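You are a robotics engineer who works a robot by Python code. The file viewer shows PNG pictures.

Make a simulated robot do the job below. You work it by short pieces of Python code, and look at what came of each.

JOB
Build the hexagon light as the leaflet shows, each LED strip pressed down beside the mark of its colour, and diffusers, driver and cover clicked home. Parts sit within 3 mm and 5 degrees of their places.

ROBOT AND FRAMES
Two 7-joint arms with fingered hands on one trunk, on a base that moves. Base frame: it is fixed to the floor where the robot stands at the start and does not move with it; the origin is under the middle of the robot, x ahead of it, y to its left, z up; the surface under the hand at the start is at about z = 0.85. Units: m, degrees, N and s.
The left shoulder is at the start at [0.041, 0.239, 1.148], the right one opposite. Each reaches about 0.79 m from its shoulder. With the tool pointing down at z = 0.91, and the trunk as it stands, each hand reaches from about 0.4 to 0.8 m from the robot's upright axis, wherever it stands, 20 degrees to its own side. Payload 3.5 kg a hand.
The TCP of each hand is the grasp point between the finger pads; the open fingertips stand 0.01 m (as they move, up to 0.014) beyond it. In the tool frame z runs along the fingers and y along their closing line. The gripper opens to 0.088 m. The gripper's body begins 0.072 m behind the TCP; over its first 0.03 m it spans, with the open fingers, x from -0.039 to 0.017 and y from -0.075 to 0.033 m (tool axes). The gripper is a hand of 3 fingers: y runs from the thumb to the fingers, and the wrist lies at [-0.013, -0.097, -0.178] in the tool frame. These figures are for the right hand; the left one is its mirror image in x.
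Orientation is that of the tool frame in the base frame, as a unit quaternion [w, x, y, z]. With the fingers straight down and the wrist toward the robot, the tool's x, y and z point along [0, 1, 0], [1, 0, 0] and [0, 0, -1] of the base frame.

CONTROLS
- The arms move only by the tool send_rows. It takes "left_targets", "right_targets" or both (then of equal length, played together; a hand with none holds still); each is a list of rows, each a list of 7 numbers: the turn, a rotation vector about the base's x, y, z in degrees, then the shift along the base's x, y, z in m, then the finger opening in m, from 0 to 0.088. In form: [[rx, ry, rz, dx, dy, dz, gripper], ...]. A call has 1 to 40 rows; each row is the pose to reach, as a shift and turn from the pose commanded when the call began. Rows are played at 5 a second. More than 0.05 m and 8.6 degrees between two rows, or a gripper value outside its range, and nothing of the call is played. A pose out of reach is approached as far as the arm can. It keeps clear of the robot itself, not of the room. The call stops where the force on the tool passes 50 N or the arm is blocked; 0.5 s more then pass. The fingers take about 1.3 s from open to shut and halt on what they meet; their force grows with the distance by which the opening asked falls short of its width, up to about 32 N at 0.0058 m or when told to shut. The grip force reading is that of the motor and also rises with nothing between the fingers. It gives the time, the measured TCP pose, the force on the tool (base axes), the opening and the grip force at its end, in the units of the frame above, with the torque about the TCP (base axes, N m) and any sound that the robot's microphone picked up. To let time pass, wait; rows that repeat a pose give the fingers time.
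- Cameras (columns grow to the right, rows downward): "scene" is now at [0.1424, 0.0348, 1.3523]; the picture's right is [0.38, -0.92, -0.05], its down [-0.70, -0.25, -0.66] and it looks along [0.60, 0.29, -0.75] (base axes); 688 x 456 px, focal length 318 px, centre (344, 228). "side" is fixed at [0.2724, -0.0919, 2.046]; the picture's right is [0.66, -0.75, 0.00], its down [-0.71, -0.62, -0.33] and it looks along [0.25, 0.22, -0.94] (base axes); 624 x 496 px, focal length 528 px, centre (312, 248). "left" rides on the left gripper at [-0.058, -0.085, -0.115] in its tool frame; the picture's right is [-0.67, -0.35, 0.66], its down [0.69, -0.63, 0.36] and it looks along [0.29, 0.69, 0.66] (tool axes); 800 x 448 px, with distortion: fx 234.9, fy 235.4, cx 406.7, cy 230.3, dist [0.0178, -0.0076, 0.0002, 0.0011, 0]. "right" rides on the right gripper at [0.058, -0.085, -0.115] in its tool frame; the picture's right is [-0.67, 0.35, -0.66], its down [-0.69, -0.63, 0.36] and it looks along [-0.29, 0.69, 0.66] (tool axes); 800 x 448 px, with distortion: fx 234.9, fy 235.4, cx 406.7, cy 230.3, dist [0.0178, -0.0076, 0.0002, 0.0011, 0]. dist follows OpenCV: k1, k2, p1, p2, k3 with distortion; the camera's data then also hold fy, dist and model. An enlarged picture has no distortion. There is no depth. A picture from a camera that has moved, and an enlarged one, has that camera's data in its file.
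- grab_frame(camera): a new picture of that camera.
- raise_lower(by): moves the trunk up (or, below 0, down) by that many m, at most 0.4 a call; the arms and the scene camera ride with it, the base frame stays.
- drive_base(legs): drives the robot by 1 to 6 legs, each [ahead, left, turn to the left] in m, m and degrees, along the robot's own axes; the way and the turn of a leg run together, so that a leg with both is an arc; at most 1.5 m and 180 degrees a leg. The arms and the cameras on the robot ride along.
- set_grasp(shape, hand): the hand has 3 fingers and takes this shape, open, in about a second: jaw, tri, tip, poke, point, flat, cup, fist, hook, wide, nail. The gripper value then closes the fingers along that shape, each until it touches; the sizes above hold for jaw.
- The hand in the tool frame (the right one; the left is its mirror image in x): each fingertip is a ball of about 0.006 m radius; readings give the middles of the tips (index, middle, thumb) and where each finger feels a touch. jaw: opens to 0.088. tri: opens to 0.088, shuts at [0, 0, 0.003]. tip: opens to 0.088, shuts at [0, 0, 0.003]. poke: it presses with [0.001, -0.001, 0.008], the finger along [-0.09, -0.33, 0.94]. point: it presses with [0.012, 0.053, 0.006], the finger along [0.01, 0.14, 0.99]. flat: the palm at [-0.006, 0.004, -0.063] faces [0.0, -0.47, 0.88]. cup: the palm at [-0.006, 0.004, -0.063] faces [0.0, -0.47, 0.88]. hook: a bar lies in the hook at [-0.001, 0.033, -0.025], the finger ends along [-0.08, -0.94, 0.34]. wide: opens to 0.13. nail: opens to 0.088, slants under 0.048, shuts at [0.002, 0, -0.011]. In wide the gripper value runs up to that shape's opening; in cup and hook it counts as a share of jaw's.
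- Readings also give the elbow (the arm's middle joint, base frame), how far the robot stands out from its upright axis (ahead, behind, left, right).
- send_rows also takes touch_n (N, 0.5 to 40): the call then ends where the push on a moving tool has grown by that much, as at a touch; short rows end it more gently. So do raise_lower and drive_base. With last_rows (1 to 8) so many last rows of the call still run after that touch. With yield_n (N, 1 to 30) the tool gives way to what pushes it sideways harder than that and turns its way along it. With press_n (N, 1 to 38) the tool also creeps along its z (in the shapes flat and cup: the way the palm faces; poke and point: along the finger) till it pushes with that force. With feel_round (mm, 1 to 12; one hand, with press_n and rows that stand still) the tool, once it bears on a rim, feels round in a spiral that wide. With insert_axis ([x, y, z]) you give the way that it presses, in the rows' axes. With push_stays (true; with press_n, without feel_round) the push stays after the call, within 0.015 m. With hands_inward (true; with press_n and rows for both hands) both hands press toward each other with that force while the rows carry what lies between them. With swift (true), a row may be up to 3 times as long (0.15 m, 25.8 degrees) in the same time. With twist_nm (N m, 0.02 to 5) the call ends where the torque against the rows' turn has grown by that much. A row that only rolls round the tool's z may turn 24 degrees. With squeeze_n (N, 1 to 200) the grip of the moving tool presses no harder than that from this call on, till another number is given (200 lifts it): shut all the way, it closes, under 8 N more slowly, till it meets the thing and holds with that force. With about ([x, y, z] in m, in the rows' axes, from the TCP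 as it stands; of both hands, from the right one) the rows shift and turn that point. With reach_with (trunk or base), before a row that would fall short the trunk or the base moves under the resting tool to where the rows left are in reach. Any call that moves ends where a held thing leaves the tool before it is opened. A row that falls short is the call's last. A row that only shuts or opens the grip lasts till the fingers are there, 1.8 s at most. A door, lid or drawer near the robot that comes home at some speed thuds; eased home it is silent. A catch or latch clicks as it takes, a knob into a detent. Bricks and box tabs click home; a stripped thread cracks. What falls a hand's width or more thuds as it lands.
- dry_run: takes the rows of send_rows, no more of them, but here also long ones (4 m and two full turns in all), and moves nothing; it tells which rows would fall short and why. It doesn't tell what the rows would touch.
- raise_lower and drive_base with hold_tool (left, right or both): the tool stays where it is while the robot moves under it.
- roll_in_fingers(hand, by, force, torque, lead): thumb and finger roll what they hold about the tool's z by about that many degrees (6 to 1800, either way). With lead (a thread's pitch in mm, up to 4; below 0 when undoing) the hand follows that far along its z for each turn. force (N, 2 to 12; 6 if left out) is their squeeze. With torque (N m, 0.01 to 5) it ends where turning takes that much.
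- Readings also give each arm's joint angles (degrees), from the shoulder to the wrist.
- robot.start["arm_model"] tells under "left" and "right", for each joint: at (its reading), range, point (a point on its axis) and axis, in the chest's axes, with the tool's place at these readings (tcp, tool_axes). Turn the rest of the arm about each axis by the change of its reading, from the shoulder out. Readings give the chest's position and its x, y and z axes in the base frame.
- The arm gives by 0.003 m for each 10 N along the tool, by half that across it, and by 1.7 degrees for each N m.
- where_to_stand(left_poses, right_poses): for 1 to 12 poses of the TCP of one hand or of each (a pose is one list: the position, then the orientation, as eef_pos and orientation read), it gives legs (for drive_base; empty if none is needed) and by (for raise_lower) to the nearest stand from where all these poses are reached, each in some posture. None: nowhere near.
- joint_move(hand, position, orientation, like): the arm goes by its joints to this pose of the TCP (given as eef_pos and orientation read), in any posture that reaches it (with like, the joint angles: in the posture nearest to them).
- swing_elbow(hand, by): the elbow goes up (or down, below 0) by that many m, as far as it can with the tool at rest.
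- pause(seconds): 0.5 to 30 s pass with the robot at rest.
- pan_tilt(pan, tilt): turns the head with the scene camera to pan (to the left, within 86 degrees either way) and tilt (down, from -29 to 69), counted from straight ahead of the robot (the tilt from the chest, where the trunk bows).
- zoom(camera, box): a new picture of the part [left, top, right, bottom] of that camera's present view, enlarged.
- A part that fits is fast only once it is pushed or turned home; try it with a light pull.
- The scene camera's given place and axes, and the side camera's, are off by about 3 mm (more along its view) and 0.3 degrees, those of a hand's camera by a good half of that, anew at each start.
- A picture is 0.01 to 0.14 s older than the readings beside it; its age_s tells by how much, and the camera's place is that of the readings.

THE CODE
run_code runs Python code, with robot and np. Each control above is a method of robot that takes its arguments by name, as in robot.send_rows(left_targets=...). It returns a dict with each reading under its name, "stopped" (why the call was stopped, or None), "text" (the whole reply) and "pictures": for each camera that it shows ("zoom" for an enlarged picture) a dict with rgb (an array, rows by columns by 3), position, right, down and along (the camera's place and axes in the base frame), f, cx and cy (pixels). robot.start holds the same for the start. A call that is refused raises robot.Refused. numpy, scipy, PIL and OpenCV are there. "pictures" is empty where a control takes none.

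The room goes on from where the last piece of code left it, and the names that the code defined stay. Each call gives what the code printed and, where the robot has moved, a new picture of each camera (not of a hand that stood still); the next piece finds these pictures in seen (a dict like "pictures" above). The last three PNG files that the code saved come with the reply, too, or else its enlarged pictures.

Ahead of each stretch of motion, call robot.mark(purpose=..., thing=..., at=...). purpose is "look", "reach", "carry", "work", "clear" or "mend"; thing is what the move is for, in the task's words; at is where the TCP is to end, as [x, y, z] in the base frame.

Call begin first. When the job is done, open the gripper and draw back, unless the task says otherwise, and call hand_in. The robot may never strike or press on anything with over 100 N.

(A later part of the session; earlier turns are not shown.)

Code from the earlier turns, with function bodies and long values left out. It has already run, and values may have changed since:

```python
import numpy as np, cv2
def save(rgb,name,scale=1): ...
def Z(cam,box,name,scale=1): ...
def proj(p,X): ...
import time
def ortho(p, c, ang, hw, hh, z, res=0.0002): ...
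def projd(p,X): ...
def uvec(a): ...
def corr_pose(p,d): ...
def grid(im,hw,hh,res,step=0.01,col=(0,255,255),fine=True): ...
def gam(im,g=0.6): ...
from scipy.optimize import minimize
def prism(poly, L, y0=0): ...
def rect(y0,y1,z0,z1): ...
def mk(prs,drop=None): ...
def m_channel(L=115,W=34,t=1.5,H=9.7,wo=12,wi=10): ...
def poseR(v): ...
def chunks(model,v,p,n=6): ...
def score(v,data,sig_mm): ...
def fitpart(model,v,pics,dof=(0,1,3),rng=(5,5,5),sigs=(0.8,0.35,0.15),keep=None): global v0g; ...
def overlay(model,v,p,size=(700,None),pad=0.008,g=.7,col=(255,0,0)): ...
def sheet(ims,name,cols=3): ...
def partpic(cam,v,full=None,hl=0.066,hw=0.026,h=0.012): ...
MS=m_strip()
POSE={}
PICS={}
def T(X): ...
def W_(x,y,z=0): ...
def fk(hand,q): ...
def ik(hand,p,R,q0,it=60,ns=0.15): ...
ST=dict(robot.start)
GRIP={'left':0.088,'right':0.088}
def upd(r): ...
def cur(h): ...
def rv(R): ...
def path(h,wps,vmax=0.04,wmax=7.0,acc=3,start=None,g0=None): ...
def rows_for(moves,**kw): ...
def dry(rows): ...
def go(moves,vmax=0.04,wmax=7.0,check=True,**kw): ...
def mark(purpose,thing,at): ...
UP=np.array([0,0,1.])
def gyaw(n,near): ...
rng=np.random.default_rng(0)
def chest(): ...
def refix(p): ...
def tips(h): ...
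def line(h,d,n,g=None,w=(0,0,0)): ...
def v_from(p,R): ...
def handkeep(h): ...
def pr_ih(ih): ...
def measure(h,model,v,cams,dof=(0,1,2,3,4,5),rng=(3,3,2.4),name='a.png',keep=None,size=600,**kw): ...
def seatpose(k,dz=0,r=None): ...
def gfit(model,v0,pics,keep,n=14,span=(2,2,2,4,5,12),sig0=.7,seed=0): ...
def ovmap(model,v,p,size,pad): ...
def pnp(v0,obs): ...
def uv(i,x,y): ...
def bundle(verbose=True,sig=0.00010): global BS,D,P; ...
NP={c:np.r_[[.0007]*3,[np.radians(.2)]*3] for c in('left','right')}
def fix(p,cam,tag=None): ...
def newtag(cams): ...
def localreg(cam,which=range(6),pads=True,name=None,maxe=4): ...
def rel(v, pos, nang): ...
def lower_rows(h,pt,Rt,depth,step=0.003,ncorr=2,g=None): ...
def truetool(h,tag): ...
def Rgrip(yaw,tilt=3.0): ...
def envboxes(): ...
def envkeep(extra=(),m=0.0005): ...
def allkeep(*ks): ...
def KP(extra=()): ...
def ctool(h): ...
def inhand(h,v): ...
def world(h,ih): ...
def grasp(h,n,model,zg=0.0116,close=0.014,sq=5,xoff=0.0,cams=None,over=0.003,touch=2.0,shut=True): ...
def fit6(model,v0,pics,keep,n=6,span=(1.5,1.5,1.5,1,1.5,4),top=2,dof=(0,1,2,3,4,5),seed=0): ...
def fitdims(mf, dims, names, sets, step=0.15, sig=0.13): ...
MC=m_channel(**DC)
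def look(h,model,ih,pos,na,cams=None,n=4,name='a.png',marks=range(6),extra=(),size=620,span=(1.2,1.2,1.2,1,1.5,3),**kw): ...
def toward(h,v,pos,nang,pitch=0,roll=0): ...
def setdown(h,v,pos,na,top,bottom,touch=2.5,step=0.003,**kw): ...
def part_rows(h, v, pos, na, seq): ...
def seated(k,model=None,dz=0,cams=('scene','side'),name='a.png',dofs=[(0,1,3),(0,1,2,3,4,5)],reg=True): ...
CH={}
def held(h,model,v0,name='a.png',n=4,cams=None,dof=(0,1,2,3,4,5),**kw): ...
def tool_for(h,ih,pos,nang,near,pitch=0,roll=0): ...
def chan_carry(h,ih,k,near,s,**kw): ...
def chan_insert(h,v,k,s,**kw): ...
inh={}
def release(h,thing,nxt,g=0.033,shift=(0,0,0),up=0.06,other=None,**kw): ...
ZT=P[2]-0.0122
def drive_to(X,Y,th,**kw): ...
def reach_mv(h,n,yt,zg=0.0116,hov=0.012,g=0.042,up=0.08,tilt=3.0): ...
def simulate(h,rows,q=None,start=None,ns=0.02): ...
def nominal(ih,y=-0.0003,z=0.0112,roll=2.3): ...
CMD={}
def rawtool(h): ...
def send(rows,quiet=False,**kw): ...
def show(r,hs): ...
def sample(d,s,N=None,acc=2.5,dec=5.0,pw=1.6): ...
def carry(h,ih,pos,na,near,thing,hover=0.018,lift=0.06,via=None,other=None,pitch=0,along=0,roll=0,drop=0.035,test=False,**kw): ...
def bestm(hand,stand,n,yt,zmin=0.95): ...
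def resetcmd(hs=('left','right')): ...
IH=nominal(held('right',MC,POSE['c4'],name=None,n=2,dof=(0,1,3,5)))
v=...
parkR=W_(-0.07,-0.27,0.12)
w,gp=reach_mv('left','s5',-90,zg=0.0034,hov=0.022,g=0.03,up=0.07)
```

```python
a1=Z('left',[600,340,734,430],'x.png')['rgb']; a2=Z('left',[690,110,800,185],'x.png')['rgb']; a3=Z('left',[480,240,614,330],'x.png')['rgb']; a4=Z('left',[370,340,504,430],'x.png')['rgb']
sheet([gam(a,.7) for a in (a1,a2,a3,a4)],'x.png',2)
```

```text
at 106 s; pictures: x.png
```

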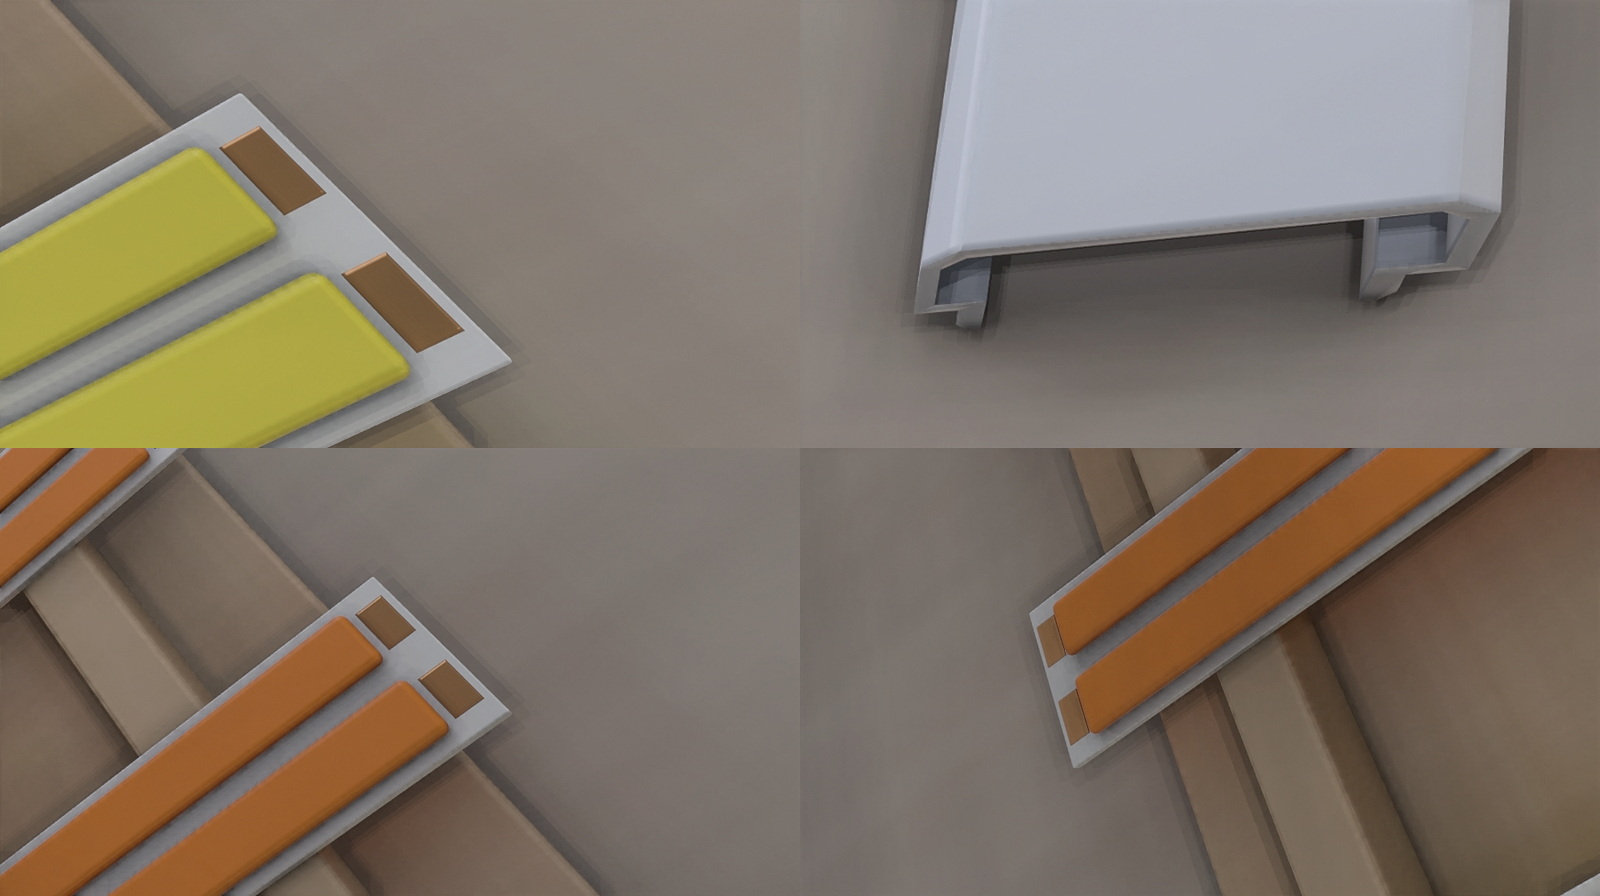

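```python
def m_strip(L=113,w=9.25,t=1.5,Ll=103,h2=1.0,a=1.4,b=7.6):
    m=mk([prism(rect(-w,w,0,t),L),prism(rect(a,b,t,t+h2),Ll),prism(rect(-b,-a,t,t+h2),Ll)])
    # pads, as edges only
    for sx in(-1,1):
        for sy in(-1,1):
            x0,x1,y0,y1=sx*(L/2-3.9),sx*(L/2-1.0),sy*2.15,sy*6.7
            c=[np.array([x,y,t+.1])/1000 for x,y in[(x0,y0),(x1,y0),(x1,y1),(x0,y1)]]
            m['edges']+=[(c[i],c[(i+1)%4]) for i in range(4)]
    return m
localreg('scene',pads=False); newtag(['left'])
v=POSE['s4']; pl4=partpic('left',v,hw=.013,h=.003); ps4=[partpic('scene',v,hw=.013,h=.003),PICS['s4'][-1]]
i1=grid(gam(ortho(ps4[0],v[:3],v[3],.062,.013,v[2]+.0015,.00008)),.062,.013,.00008,.005); i2=grid(gam(ortho(ps4[1],v[:3],v[3],.062,.013,v[2]+.0015,.00008)),.062,.013,.00008,.005); i3=grid(gam(ortho(pl4,v[:3],v[3],.062,.013,v[2]+.0015,.00008)),.062,.013,.00008,.005)
save(np.vstack([i1,i2,i3]),'a.png')
MS=m_strip(); vl,sc=fit6(MS,v,[pl4],None,n=5,span=(1,1,1,.3,.3,.5)); print(vl-v,sc)
sets=[[v.copy(),ps4,None,(0,1,2,3)],[vl,[pl4],None,(0,1,2,3,4,5)]]
t0=time.time(); DS=fitdims(m_strip,dict(L=113,w=9.25,t=1.5,Ll=103,h2=1.0,a=1.4,b=7.6),['L','w','Ll','a','b','t','h2'],sets,step=.12,sig=.1); print(time.time()-t0,sets[0][0],sets[1][0]-sets[0][0])
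MS=m_strip(**DS)
sheet([overlay(MS,sets[1][0],pl4,(1000,),pad=.003),overlay(MS,sets[0][0],ps4[0],(800,),pad=.003)],'b.png')
```

```text
scene reg [('m', 0), ('m', 1), ('m', 2), ('m', 3), ('m', 4), ('m', 5)] raw err [-0.03 -0.01] rms 0.05
[ 0.0012 -0.0003 -0.0016  0.3858 -0.8016 -1.5474] 0.4595083442565376
{'L': 113.24, 'w': 9.25, 't': 1.26, 'Ll': 102.88, 'h2': 0.76, 'a': 1.28, 'b': 7.6}
{'L': 113.0, 'w': 9.37, 't': 1.14, 'Ll': 102.76, 'h2': 0.76, 'a': 1.28, 'b': 7.72}
47.13914465904236 [ 0.4641  0.5091  0.8654 22.8061  0.      0.    ] [ 0.0012 -0.0002 -0.0012  0.2344 -0.2982  0.0129]
at 106 s; pictures: a.png, b.png
```

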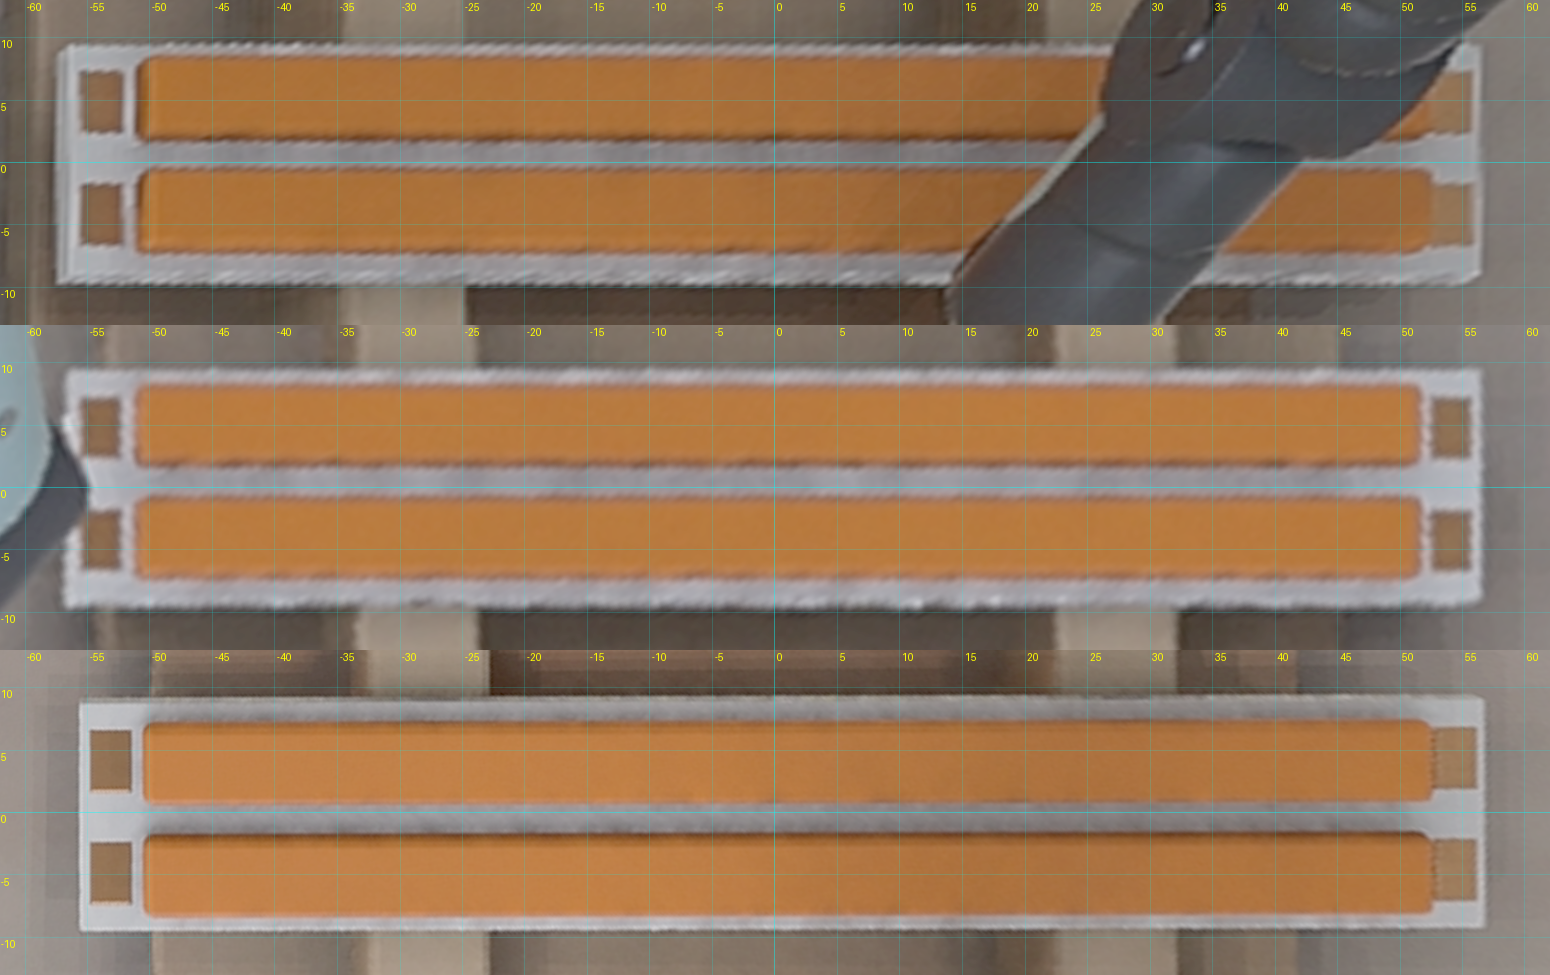

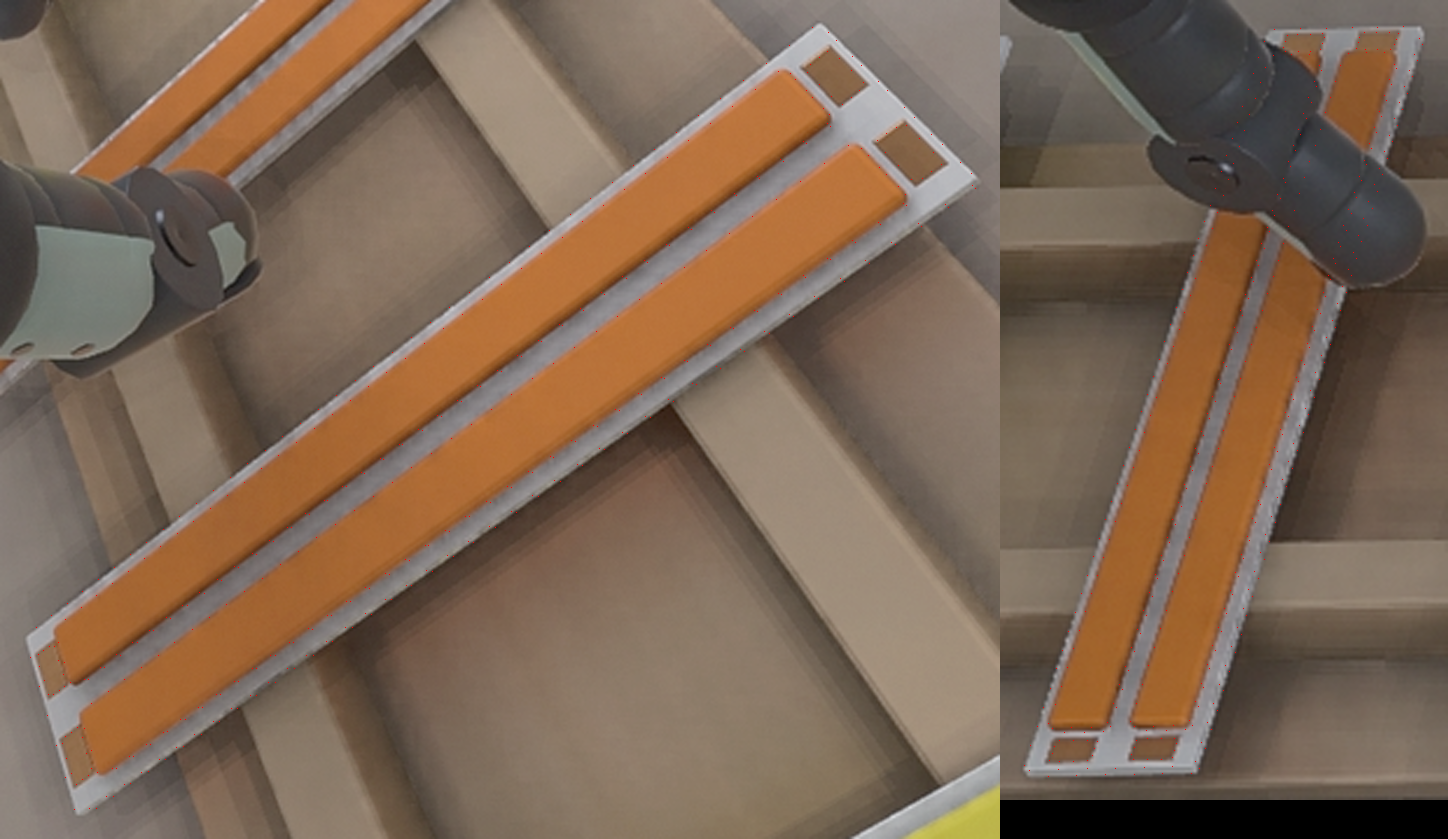

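```python
def m_strip(L=113,w=9.35,t=1.15,Ll=102.8,h2=0.8,a=1.28,b=7.7):
    m=mk([prism(rect(-w,w,0,t),L),prism(rect(a,b,t,t+h2),Ll),prism(rect(-b,-a,t,t+h2),Ll)])
    for sx in(-1,1):
        for sy in(-1,1):
            x0,x1,y0,y1=sx*(L/2-4.4),sx*(L/2-1.0),sy*2.1,sy*6.95
            c=[np.array([x,y,t+.1])/1000 for x,y in[(x0,y0),(x1,y0),(x1,y1),(x0,y1)]]
            m['edges']+=[(c[i],c[(i+1)%4]) for i in range(4)]
    return m
MS=m_strip(); ZS=0.8653
for n in ['s1','s2','s3','s4','s5','s6']:
    v=POSE[n].copy(); v[2]=ZS; POSE[n],sc=fitpart(MS,v,PICS[n],dof=(0,1,3),rng=None,sigs=(.2,.12))
def regparts(cam,items,name=None,prior=8.0,hw=.013,h=.003):
    global v0g
    tag=newtag([cam]); full=robot.grab_frame(camera=cam)['pictures'][cam]; kp=KP(); data=[]
    for model,v in items:
        p=partpic(cam,v,full,hw=hw,h=h); ch,W=chunks(model,v,p); X=ch@poseR(v).T+v[:3]; H_,W__=p['rgb'].shape[:2]
        q=proj(p,X.reshape(-1,3)).reshape(len(X),-1,2); m=np.array([kp(p,x,None) for x in X])&(q.min((1,2))>3)&(q[...,0].max(1)<W__-3)&(q[...,1].max(1)<H_-3)
        if m.sum()>10: data.append((p,v,ch[m],W[m]))
    def f(x,s):
        global v0g
        d=x*np.r_[[.001]*3,[.004]*3]; t,R=corr_pose(data[0][0]['raw'],D[cam]+d); S=0
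        for p,v,ch,W in data:
            p['position']=t; p['right'],p['down'],p['along']=R.T; v0g=v; S+=score(v,[(p,ch,W)],s)
        return -S+0.3*np.sum((d/NP[cam])**2)/prior*2
    best=None
    for x0 in [np.zeros(6)]+[np.r_[rng.normal(0,1,3),0,0,0] for i in range(2)]:
        x=x0
        for s in(1.0,.45): r=minimize(f,x,args=(s,),method='Nelder-Mead',options=dict(initial_simplex=x+np.vstack([np.zeros(6),np.eye(6)*s]),xatol=.02,fatol=.01)); x=r.x
        if best is None or r.fun<best.fun: best=r
    x=best.x
    for s in(.22,.12): r=minimize(f,x,args=(s,),method='Nelder-Mead',options=dict(initial_simplex=x+np.vstack([np.zeros(6),np.eye(6)*s]),xatol=.01,fatol=.005)); x=r.x
    f(x,.12); BS[cam,tag]=x*np.r_[[.001]*3,[.004]*3]; print('regparts',x.round(2),round(-r.fun/sum(d[3].sum() for d in data),3),'tool shift',((ctool(cam)[0]-rawtool(cam)[0])*1000).round(1),'vs eef',((ctool(cam)[0]-cur(cam)[0])*1000).round(1),'vs cmd',((ctool(cam)[0]-CMD[cam][0])*1000).round(1))
    if name: sheet([overlay(model,v,p,(600,),pad=.003) for (p,v,_,_) in data],name,3)
regparts('left',[(MS,POSE[n]) for n in['s3','s4','s5']],'a.png')
def strip_grasp(n,zg=0.0033,sq=3):
    h='left'; p,R=ctool(h); v=POSE[n]; Rt=Rgrip(gyaw(n,-90)); tgt_=v[:3]+UP*zg; d=tgt_-p; w=rv(Rt@R.T); print('delta',(d*1000).round(1),w.round(2)); g=GRIP[h]
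    fr=[.2,.5,.78,.94,1]; rows=[np.r_[w*min(1,f*2),d[:2]*min(1,f*2),d[2]*f,g] for f in fr]
    r=send({h:np.array(rows)},touch_n=4); return r
mark('reach','orange LED strip',POSE['s5'][:3]+UP*0.0033)
r=strip_grasp('s5')
regparts('left',[(MS,POSE[n]) for n in['s3','s4','s5']],'b.png'); print(pr_ih(inhand('left',POSE['s5'])),ST['left_fingertips'])
```

```text
regparts [ 0.13 -0.08 -1.09  0.76  0.37  0.2 ] 0.467 tool shift [-1.   0.1  0.6] vs eef [-1.1  1.7  1.3] vs cmd [-1.   0.6 -0.7]
delta [  2.2  -1.3 -22.2] [ 0.22 -0.19  0.04]
  [left] cam-cmd [ 0.1  0.1 -0.1] eef-cmd [1.  1.2 0.9] rot [-0.22 -0.17 -0.06]
left: t=106.9 p=[0.4874 0.4688 0.8702] yaw=-67.3 tilt=[-2.6 -1.5] F=[-0.4, -0.3, -0.4] w=0.0313 f=0.1 q=[40, 38, 10, 73, 117, -129, -26] elbT=[-0.19  0.43  0.11]
regparts [-0.15  1.26 -0.98  0.55  0.55 -0.36] 0.464 tool shift [-0.3  1.3  0.1] vs eef [-1.3  0.2 -0.9] vs cmd [-0.3  1.4 -0. ]
in hand: [-1.04  0.26  4.01] mm, turn [ 3.13 -0.17 -0.02] [[-0.0051, 0.0198, 0.0029], [0.0091, 0.021, 0.0029], [-0.0001, -0.0218, 0.0016]]
at 107 s; pictures: scene, left, side, a.png, b.png
```

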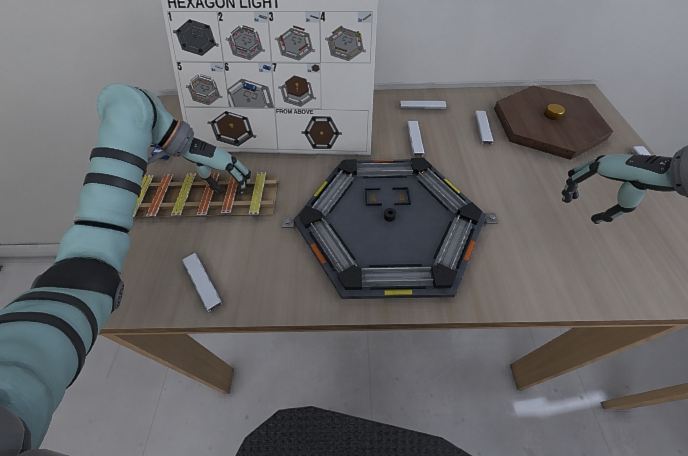

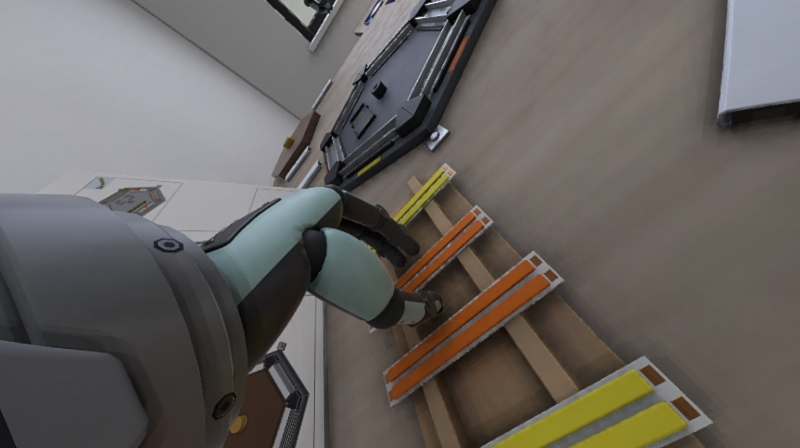

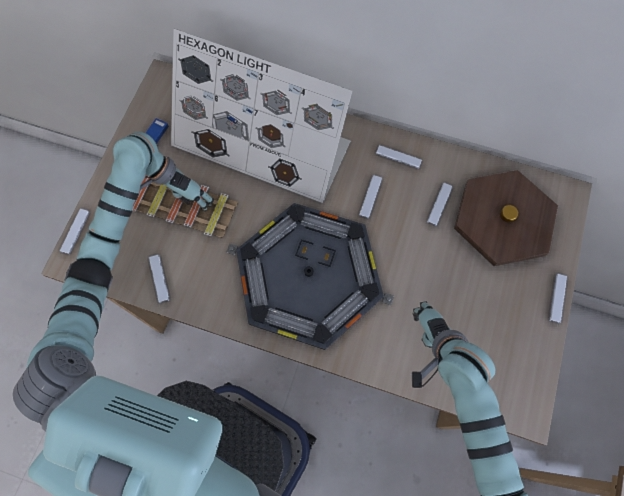

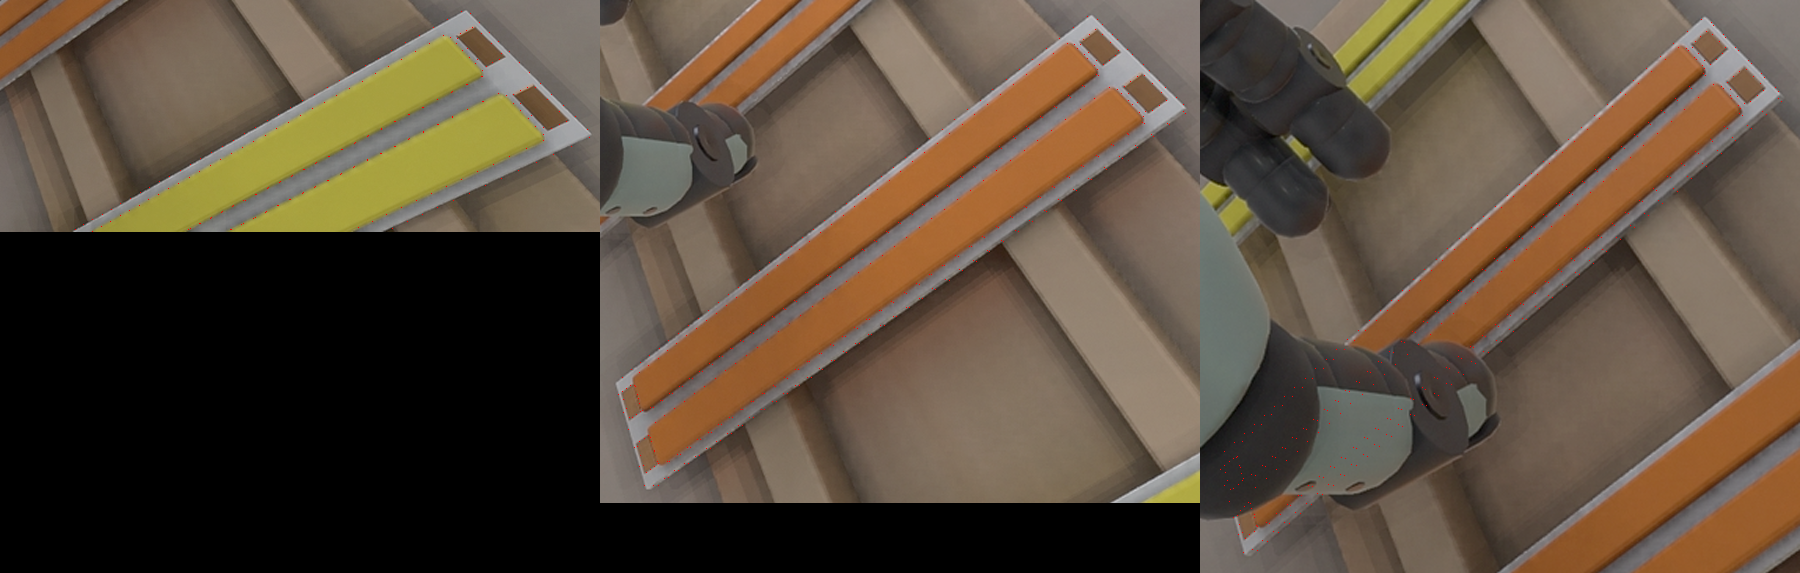

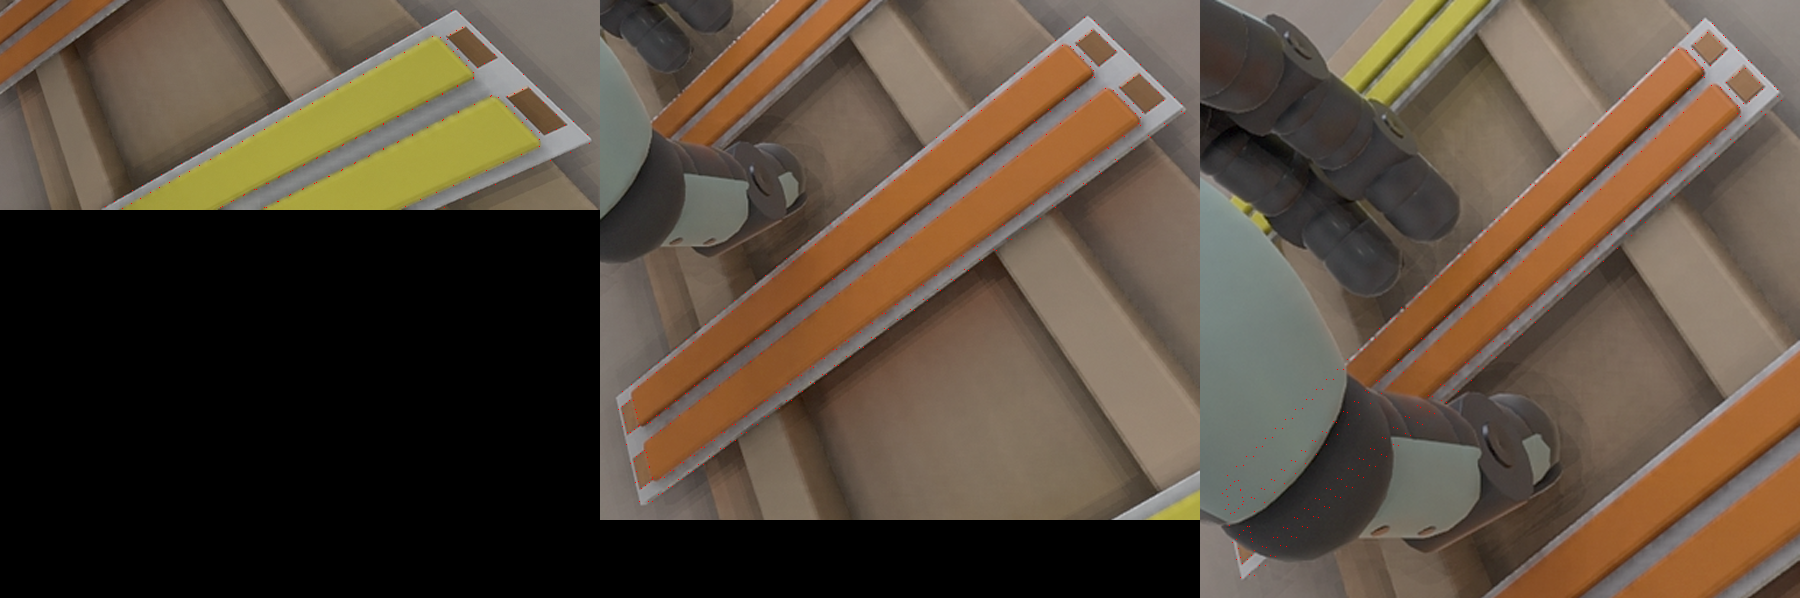

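```python
def strip_close(n,zg=0.0030,sq=3):
    p,R=ctool('left'); d=POSE[n][:3]+UP*zg-p; print('delta',(d*1000).round(1)); d[:2]*=0.6
    r=send({'left':np.array([np.r_[0,0,0,d,0.026],np.r_[0,0,0,d,0.010]])},squeeze_n=sq); print(ST['left_fingertips'])
strip_close('s5')
regparts('left',[(MS,POSE[n]) for n in['s3','s4']])
pics=[partpic(c,POSE['s5'],hw=.016,h=.003) for c in['left','scene','side']]
v,sc=fit6(MS,POSE['s5'],pics,KP(),n=3,span=(.7,.7,.7,.5,.7,2)); IH=inhand('left',v); print(sc,v-POSE['s5'],pr_ih(IH))
sheet([overlay(MS,v,p,(620,)) for p in pics],'a.png')
```

```text
delta [-0.8 -0.8 -1. ]
  [left] cam-cmd [-0.1  0.8 -0.5] eef-cmd [ 0.9  0.2 -0.5] rot [-0.27 -0.09 -0.05]
left: t=108.4 p=[0.4868 0.4673 0.8678] yaw=-67.3 tilt=[-2.6 -1.5] F=[0.4, 0.5, -0.6] w=0.0161 f=2.7 q=[39, 38, 10, 74, 117, -129, -26] elbT=[-0.19  0.43  0.11]
  stopped:  {'left_touch': [[-0.0055, 0.0087, 0.003], [0.0091, 0.008, 0.0037], [-0.0001, -0.0094, 0.0019]]}
[[-0.0042, 0.0129, 0.0031], [0.0088, 0.0121, 0.003], [0.0, -0.015, 0.0014]]
regparts [ 0.04  0.24 -0.37  0.2   0.76  0.14] 0.464 tool shift [-0.5  0.3 -0.2] vs eef [-1.6  0.9 -0.1] vs cmd [-0.6  1.1 -0.6]
0.4874093623943944 [-0.0003  0.0004  0.0005  1.1065  0.1956  2.1833] in hand: [-0.12 -0.5   1.84] mm, turn [ 5.2  -0.34 -1.15]
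at 108 s; pictures: scene, left, side, a.png
```

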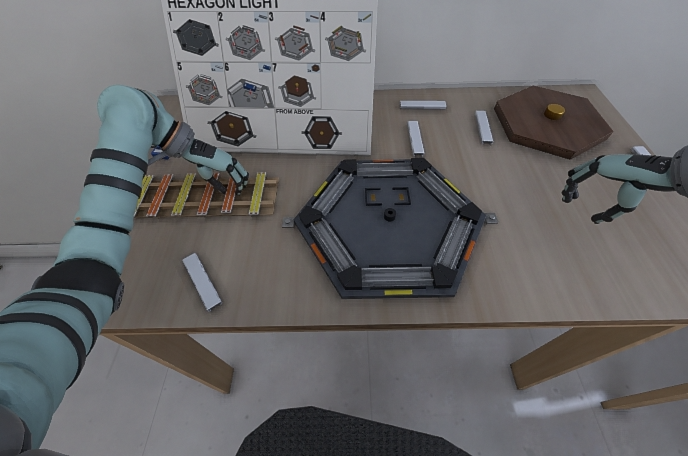

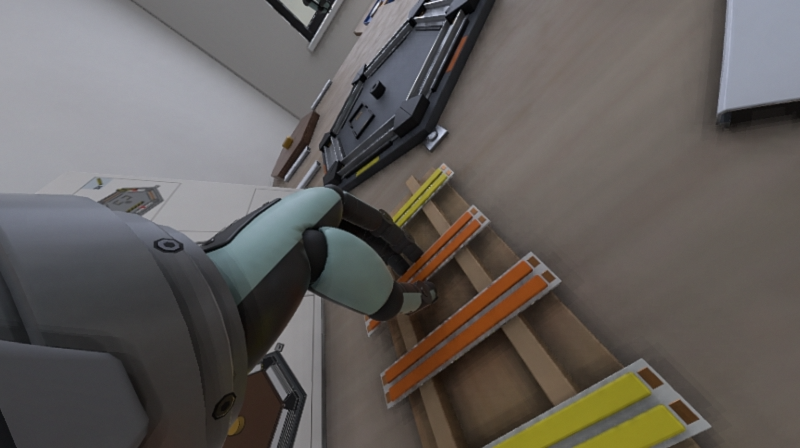

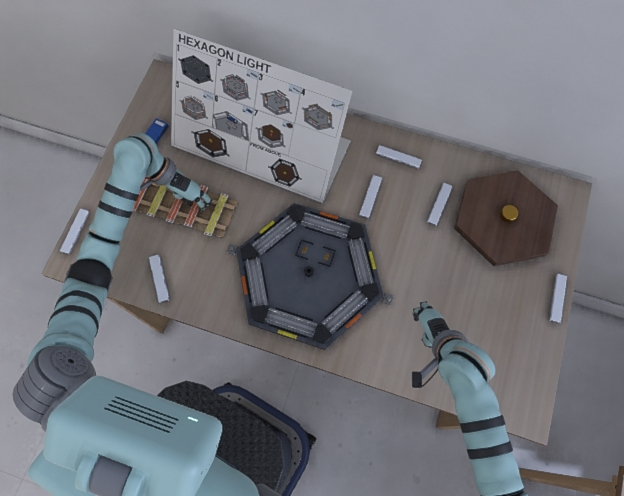

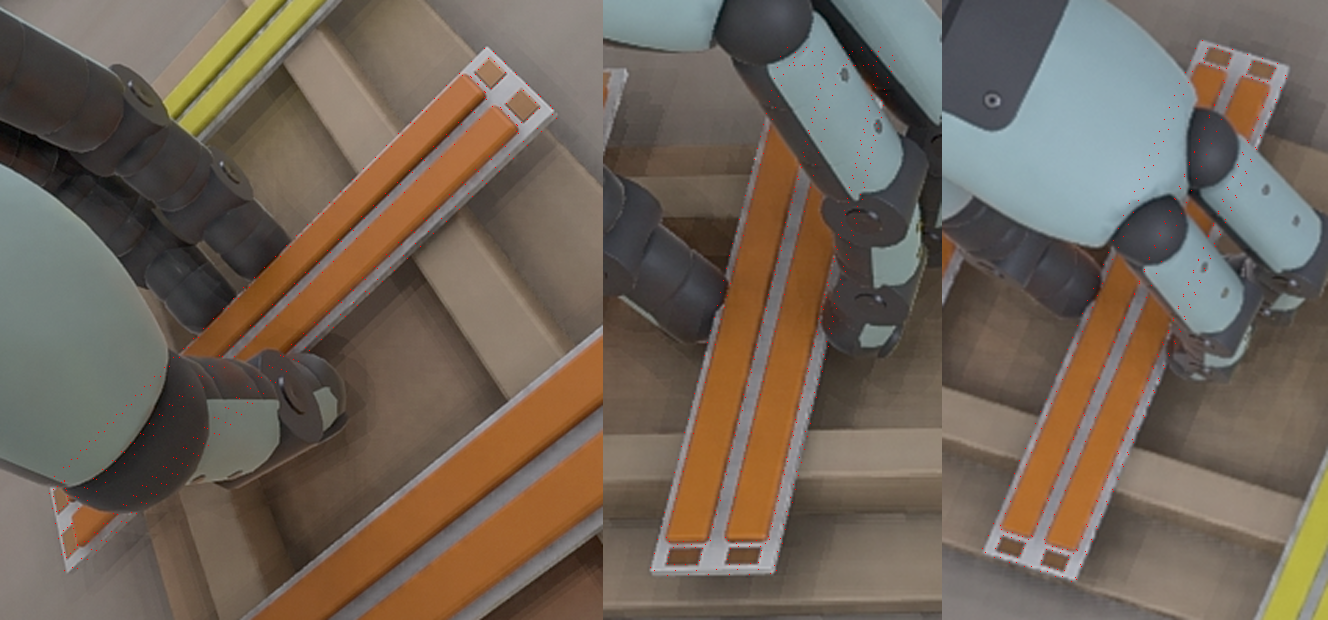

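```python
MC=m_channel(L=114.9,W=34,t=1.9,H=9.85); MCT=dict(solids=MC['solids'],edges=[e for e in MC['edges'] if min(e[0][2],e[1][2])>0.008])
localreg('scene',pads=False)
for k in range(6): CH[k],_=seated(k,name=None,reg=False,dofs=[(0,1,3)])
def chpose(k):
    pos,na=seatpose(k); r_=rel(CH[k],pos,na); return pos+uvec(na)*r_[1]/1000, na+r_[3]
def strip_seq(s,r):
    # s: the low end is at s*along; r: the low side is at r*outward
    return [(0.3*s,-1.3*r,26.0,0,-13*s,-12*r,None,2),(0.8*s,-1.3*r,23.3,0,-13*s,-12*r,None,1),(1.3*s,1.0*r,22.8,0,-13*s,-12*r,None,2),(2.0*s,0.6*r,19.5,0,-13*s,-5*r,None,2),(2.2*s,0,17.3,0,-13*s,0,None,2)]
def plan_strip(h,ih,k,near,seqf=strip_seq,hover=0.030):
    pos,na=chpose(k); out=[]
    for s in(-1,1):
        for r in(-1,1):
            q=seqf(s,r); a=q[0]
            rows=carry(h,ih,pos+uvec(na)*a[1]/1000,na,near,'',hover=hover,pitch=a[4],roll=a[5],along=a[0]/1000,test=True)[h]; o=simulate(h,rows)
            p0,R0=cur(h); ex=[]
            for b in q[2:]:
                pt,Rt=tool_for(h,ih,pos+(uvec(na-90)*b[0]+uvec(na)*b[1]+UP*b[2])/1000,na,near+P[3],b[4],b[5]); ex.append(np.r_[rv(Rt@R0.T),pt-p0,0])
            o2=simulate(h,ex,q=o[-1][0]); out.append((s,r,round(min(x[2] for x in o[3:])),round(min(x[2] for x in o2)),round(max(x[1] for x in o+o2),4),round(min(x[3][2] for x in o+o2),3),o2[-1][3][:2].round(2).tolist(),o2[-1][0].round().tolist(),dry({h:rows})[:12]))
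    for o in out: print(o)
plan_strip('left',IH,2,-60)
```

```text
scene reg [('m', 0), ('m', 1), ('m', 2), ('m', 3), ('m', 4), ('m', 5)] raw err [ 0.08 -0.03] rms 0.05
seat 0 0.446 [ 0.63 -0.3   0.   -0.32 -0.    0.  ]
seat 1 0.454 [ 0.84  0.01  0.   -0.01 -0.    0.  ]
seat 2 0.42 [ 0.74 -0.4   0.   -0.18  0.    0.  ]
seat 3 0.428 [0.48 0.41 0.   0.05 0.   0.  ]
seat 4 0.462 [-0.4  -0.07  0.    0.36  0.    0.  ]
seat 5 0.472 [-0.44  0.1   0.    0.25  0.    0.  ]
(-1, -1, 18, 14, np.float64(0.0), np.float64(0.052), [-0.25, 0.41], [27.0, 31.0, -24.0, 130.0, 62.0, -100.0, 29.0], 'every row is')
(-1, 1, 12, 12, np.float64(0.0), np.float64(0.001), [-0.3, 0.34], [21.0, 13.0, -13.0, 129.0, 60.0, -113.0, 17.0], 'every row is')
(1, -1, 31, 27, np.float64(0.0), np.float64(0.051), [-0.25, 0.41], [27.0, 29.0, -12.0, 117.0, 89.0, -100.0, 28.0], 'every row is')
(1, 1, 22, 23, np.float64(0.0), np.float64(0.015), [-0.26, 0.39], [26.0, 24.0, -8.0, 117.0, 89.0, -106.0, 28.0], 'every row is')
at 108 s; pictures: scene, side, 995_zoom.png, 997_zoom.png, 999_zoom.png
```

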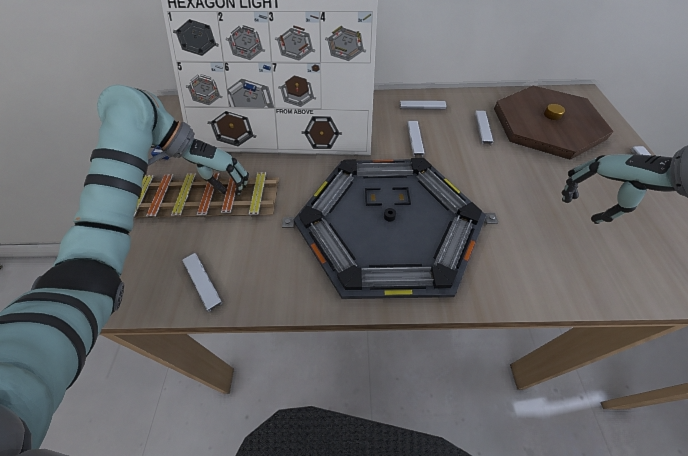

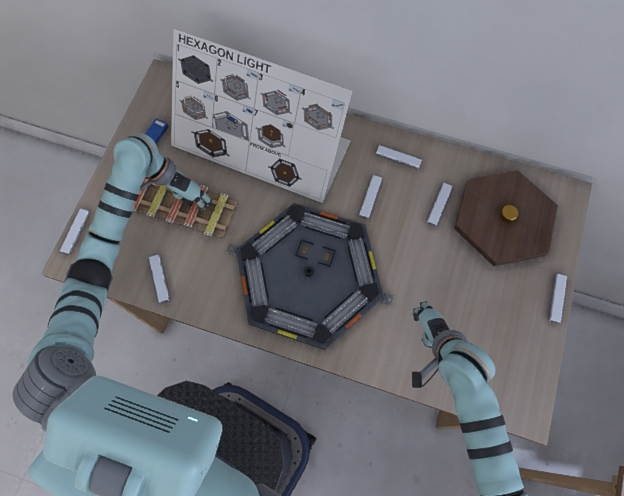

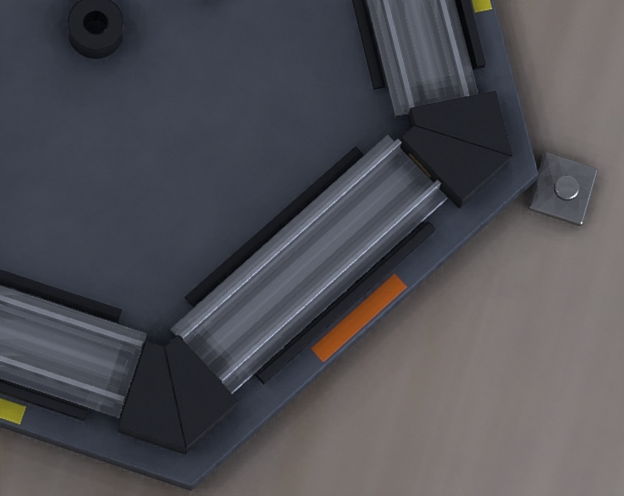

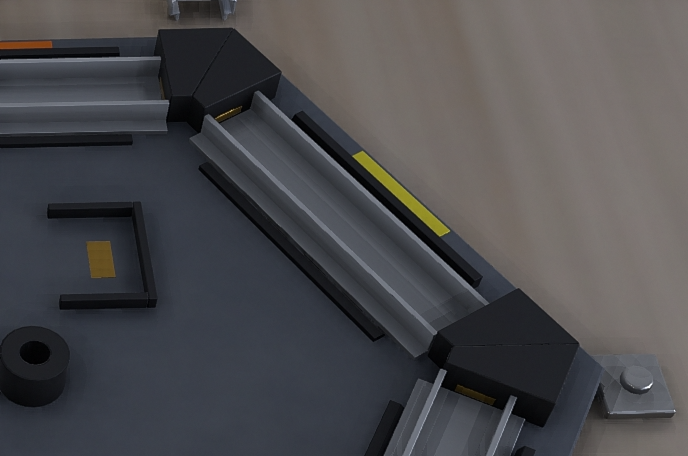

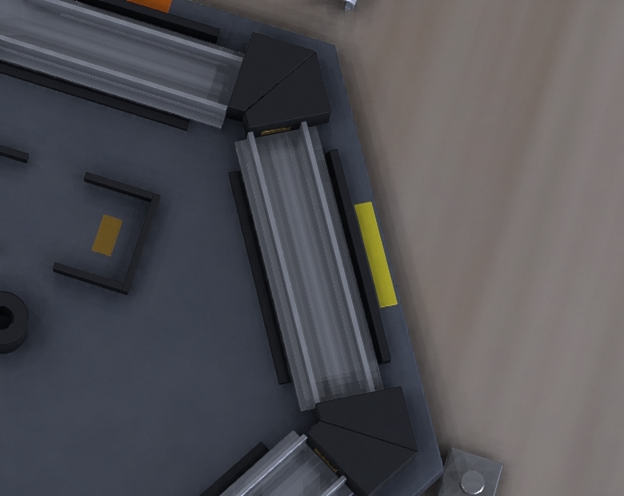

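```python
def swing(h,q,dz):
    t,Rc=chest(); p,R,pts,_=fk(h,q); z0=(Rc@pts[3])[2]; q=np.array(q,float)
    for i in range(300):
        pp,RR,pts,axs=fk(h,q); J=np.vstack([np.cross(axs,pp-pts).T,0.25*axs.T]); n=np.linalg.svd(J)[2][-1]
        dzq=(Rc@np.cross(axs[:3],pts[3]-pts[:3]).T)[2]@n[:3]; e=z0+dz-(Rc@pts[3])[2]
        if abs(e)<0.002: break
        q,_,_=ik(h,p,R,q+np.sign(e*dzq)*n*1.0,it=2,ns=0)
    return q
def eclear(e): return np.hypot(max(0,-0.203-e[0]),max(e[2],0))
def simseq(h,q,poses,ns=0.02):
    t,Rc=chest(); p,R,_,_=fk(h,q); st=(Rc@p+t,Rc@R); out=[]
    for nm,p1,R1 in poses:
        rows=sample(*path(h,[(st[0]+UP*.06,None,None),(p1+UP*.04,R1,None),(p1,None,None)],start=st)); o=simulate(h,rows,q=q,start=st,ns=ns); q=o[-1][0]; st=(p1,R1)
        out.append(f"{nm}: mg{min(x[2] for x in o):.0f}/{o[-1][2]:.0f} e{max(x[1] for x in o)*1000:.0f} cl{min(eclear(x[3]) for x in o):.2f}")
    return out,q
def spose(k,near,s,r=0):
    pos,na=chpose(k); return (f'seat{k}',)+tool_for('left',IH,pos+UP*.02,na,near+P[3],-13*s,-12*r)
def gpose(n): return (n,POSE[n][:3]+UP*.003,Rgrip(gyaw(n,-90)))
NEAR={0:0,1:-120,2:-60,3:0,4:-120,5:-60}
for dz in(0,0.04,0.08):
    q0=swing('left',ST['left_joint angles'],dz); print(dz,q0.round())
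    for k in range(6):
        print('  ',[simseq('left',q0,[spose(k,NEAR[k],s)])[0][0] for s in(-1,1)])
    print('  ',[simseq('left',q0,[gpose(n)])[0][0] for n in('s1','s2','s6')])
```

```text
0 [  39.   38.   10.   74.  117. -129.  -26.]
   ['seat0: mg28/29 e0 cl0.08', 'seat0: mg25/25 e0 cl0.10']
   ['seat1: mg34/37 e0 cl0.11', 'seat1: mg23/26 e0 cl0.11']
   ['seat2: mg14/14 e0 cl0.07', 'seat2: mg26/26 e0 cl0.07']
   ['seat3: mg0/5 e4 cl0.05', 'seat3: mg10/19 e0 cl0.06']
   ['seat4: mg23/23 e0 cl0.11', 'seat4: mg24/24 e0 cl0.09']
   ['seat5: mg26/26 e0 cl0.11', 'seat5: mg24/25 e0 cl0.10']
   ['s1: mg23/26 e0 cl0.11', 's2: mg26/28 e0 cl0.11', 's6: mg35/41 e0 cl0.10']
0.04 [  39.   51.   -9.   73.  124. -107.  -36.]
   ['seat0: mg39/41 e0 cl0.13', 'seat0: mg34/34 e0 cl0.15']
   ['seat1: mg35/45 e0 cl0.14', 'seat1: mg22/26 e0 cl0.15']
   ['seat2: mg13/14 e0 cl0.09', 'seat2: mg25/26 e0 cl0.10']
   ['seat3: mg0/0 e4 cl0.14', 'seat3: mg9/18 e0 cl0.05']
   ['seat4: mg29/29 e0 cl0.15', 'seat4: mg34/34 e0 cl0.12']
   ['seat5: mg35/35 e0 cl0.15', 'seat5: mg33/34 e0 cl0.14']
   ['s1: mg23/28 e0 cl0.15', 's2: mg25/29 e0 cl0.15', 's6: mg36/44 e0 cl0.14']
0.08 [ 43.  61. -25.  74. 132. -93. -43.]
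   ['seat0: mg32/50 e0 cl0.17', 'seat0: mg32/40 e0 cl0.19']
   ['seat1: mg30/39 e0 cl0.16', 'seat1: mg17/19 e0 cl0.19']
   ['seat2: mg13/13 e0 cl0.14', 'seat2: mg25/25 e0 cl0.16']
   ['seat3: mg0/0 e3 cl0.19', 'seat3: mg9/18 e0 cl0.08']
   ['seat4: mg30/32 e0 cl0.19', 'seat4: mg31/41 e0 cl0.15']
   ['seat5: mg32/41 e0 cl0.19', 'seat5: mg32/40 e0 cl0.18']
   ['s1: mg16/19 e0 cl0.19', 's2: mg18/21 e0 cl0.19', 's6: mg30/38 e0 cl0.18']
at 108 s; pictures: none, as the robot has not moved
```

```python
pos,na=chpose(2); mark('carry','orange LED strip',pos+UP*.02)
p,R=cur('left'); r=go({'left':[(p+UP*0.03,None,None)]})
r=upd(robot.swing_elbow(hand='left',by=0.06)); show(r,['left'])
def look2(h,model,ih,k,cams=None,n=4,name='a.png',extra=(),size=620,span=(1,1,1,1,1.5,3),chans=None,hw=.018,hh=.004,**kw):
    cams=cams or [h,'scene','side']; pos,na=chpose(k)
    if 'scene' in cams: localreg('scene',pads=False)
    nm=localreg(h,pads=False)
    if nm<4:
        full=robot.grab_frame(camera=h)['pictures'][h]; js=[j for j in range(6) if j!=k and j not in COVERED and (lambda q:0<q[0]<800 and 0<q[1]<448)(projd(full,CH[j][:3])[0]) and (CH[j][:3]-full['position'])@full['along']>0.02]
        regparts(h,[(MCT,CH[j]) for j in [k]+js[:2]],hw=.02,h=.01)
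    v0=world(h,ih); pics=[partpic(c,v0,hw=hw,h=hh) for c in cams]
    v,sc=fit6(model,v0,pics,KP(extra),n=n,span=span); ih=inhand(h,v); r_=rel(v,pos,na)
    print('score',round(sc,3),'rel',r_,pr_ih(ih))
    if name: sheet([overlay(model,v,p,(size,),pad=.012) for p in pics],name,3)
    return v,ih,pics
COVERED=set()
def strip_carry(ih,k,s,r,lift=0.06,**kw):
    pos,na=chpose(k); a=strip_seq(s,r)[0]
    carry('left',ih,pos+uvec(na)*a[1]/1000,na,NEAR[k],kw.pop('thing',('orange' if k%2==0 else 'yellow')+' LED strip'),hover=0.031,pitch=a[4],roll=a[5],along=a[0]/1000,lift=lift,**kw)
    return look2('left',MS,ih,k)
v,IH,pics=strip_carry(IH,2,1,-1,lift=0.03)
```

```text
[left] cam-cmd [-0.7  0.5  0.8] eef-cmd [ 1.3  0.1 -1.1] rot [-0.33 -0.07 -0.02]
left: t=109.9 p=[0.4872 0.4672 0.8972] yaw=-67.3 tilt=[-2.6 -1.5] F=[0.2, -0.7, -0.5] w=0.0166 f=2.6 q=[41, 41, 8, 76, 122, -130, -21] elbT=[-0.19  0.44  0.13]
  stopped:  {'left_touch': [[-0.005, 0.0084, 0.0036], [0.0082, 0.0076, 0.0034], [-0.0004, -0.0105, 0.0009]]}
left: t=110.9 p=[0.4874 0.467  0.8976] yaw=-67.3 tilt=[-2.5 -1.3] F=[0.3, -0.2, -0.3] w=0.0167 f=2.9 q=[42, 58, -16, 76, 130, -103, -35] elbT=[-0.19  0.5   0.18]
  stopped:  {'left_touch': [[-0.0046, 0.008, 0.0016], [0.0089, 0.0088, 0.0018], [-0.0001, -0.0105, 0.0002]]}
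  [left] cam-cmd [-0.5 -0.4  0.1] eef-cmd [ 0.5  0.4 -0.1] rot [ 0.01 -0.06 -0.04]
left: t=113.7 p=[0.443  0.226  0.8973] yaw=-40.0 tilt=[-5.5 12.9] F=[0.4, 0.2, 1.0] w=0.0126 f=3.4 q=[50, 53, -40, 114, 98, -84, 38] elbT=[-0.17  0.46  0.17]
  stopped: stopped in row 12 (left hand): the held thing left the tool; the commanded pose is now the measured one {}
scene reg [('m', 0), ('m', 2), ('m', 3), ('m', 4), ('m', 5)] raw err [0.07 0.02] rms 0.04
left reg [('m', 2), ('m', 3), ('m', 4)] raw err [0.89 0.71] rms 0.03
score 0.25 rel [ -3.35   2.56  31.58   0.29 -19.33  37.51] in hand: [-3.77 -2.4   3.99] mm, turn [33.28 -7.    1.39]
at 114 s; pictures: scene, left, side, a.png
```

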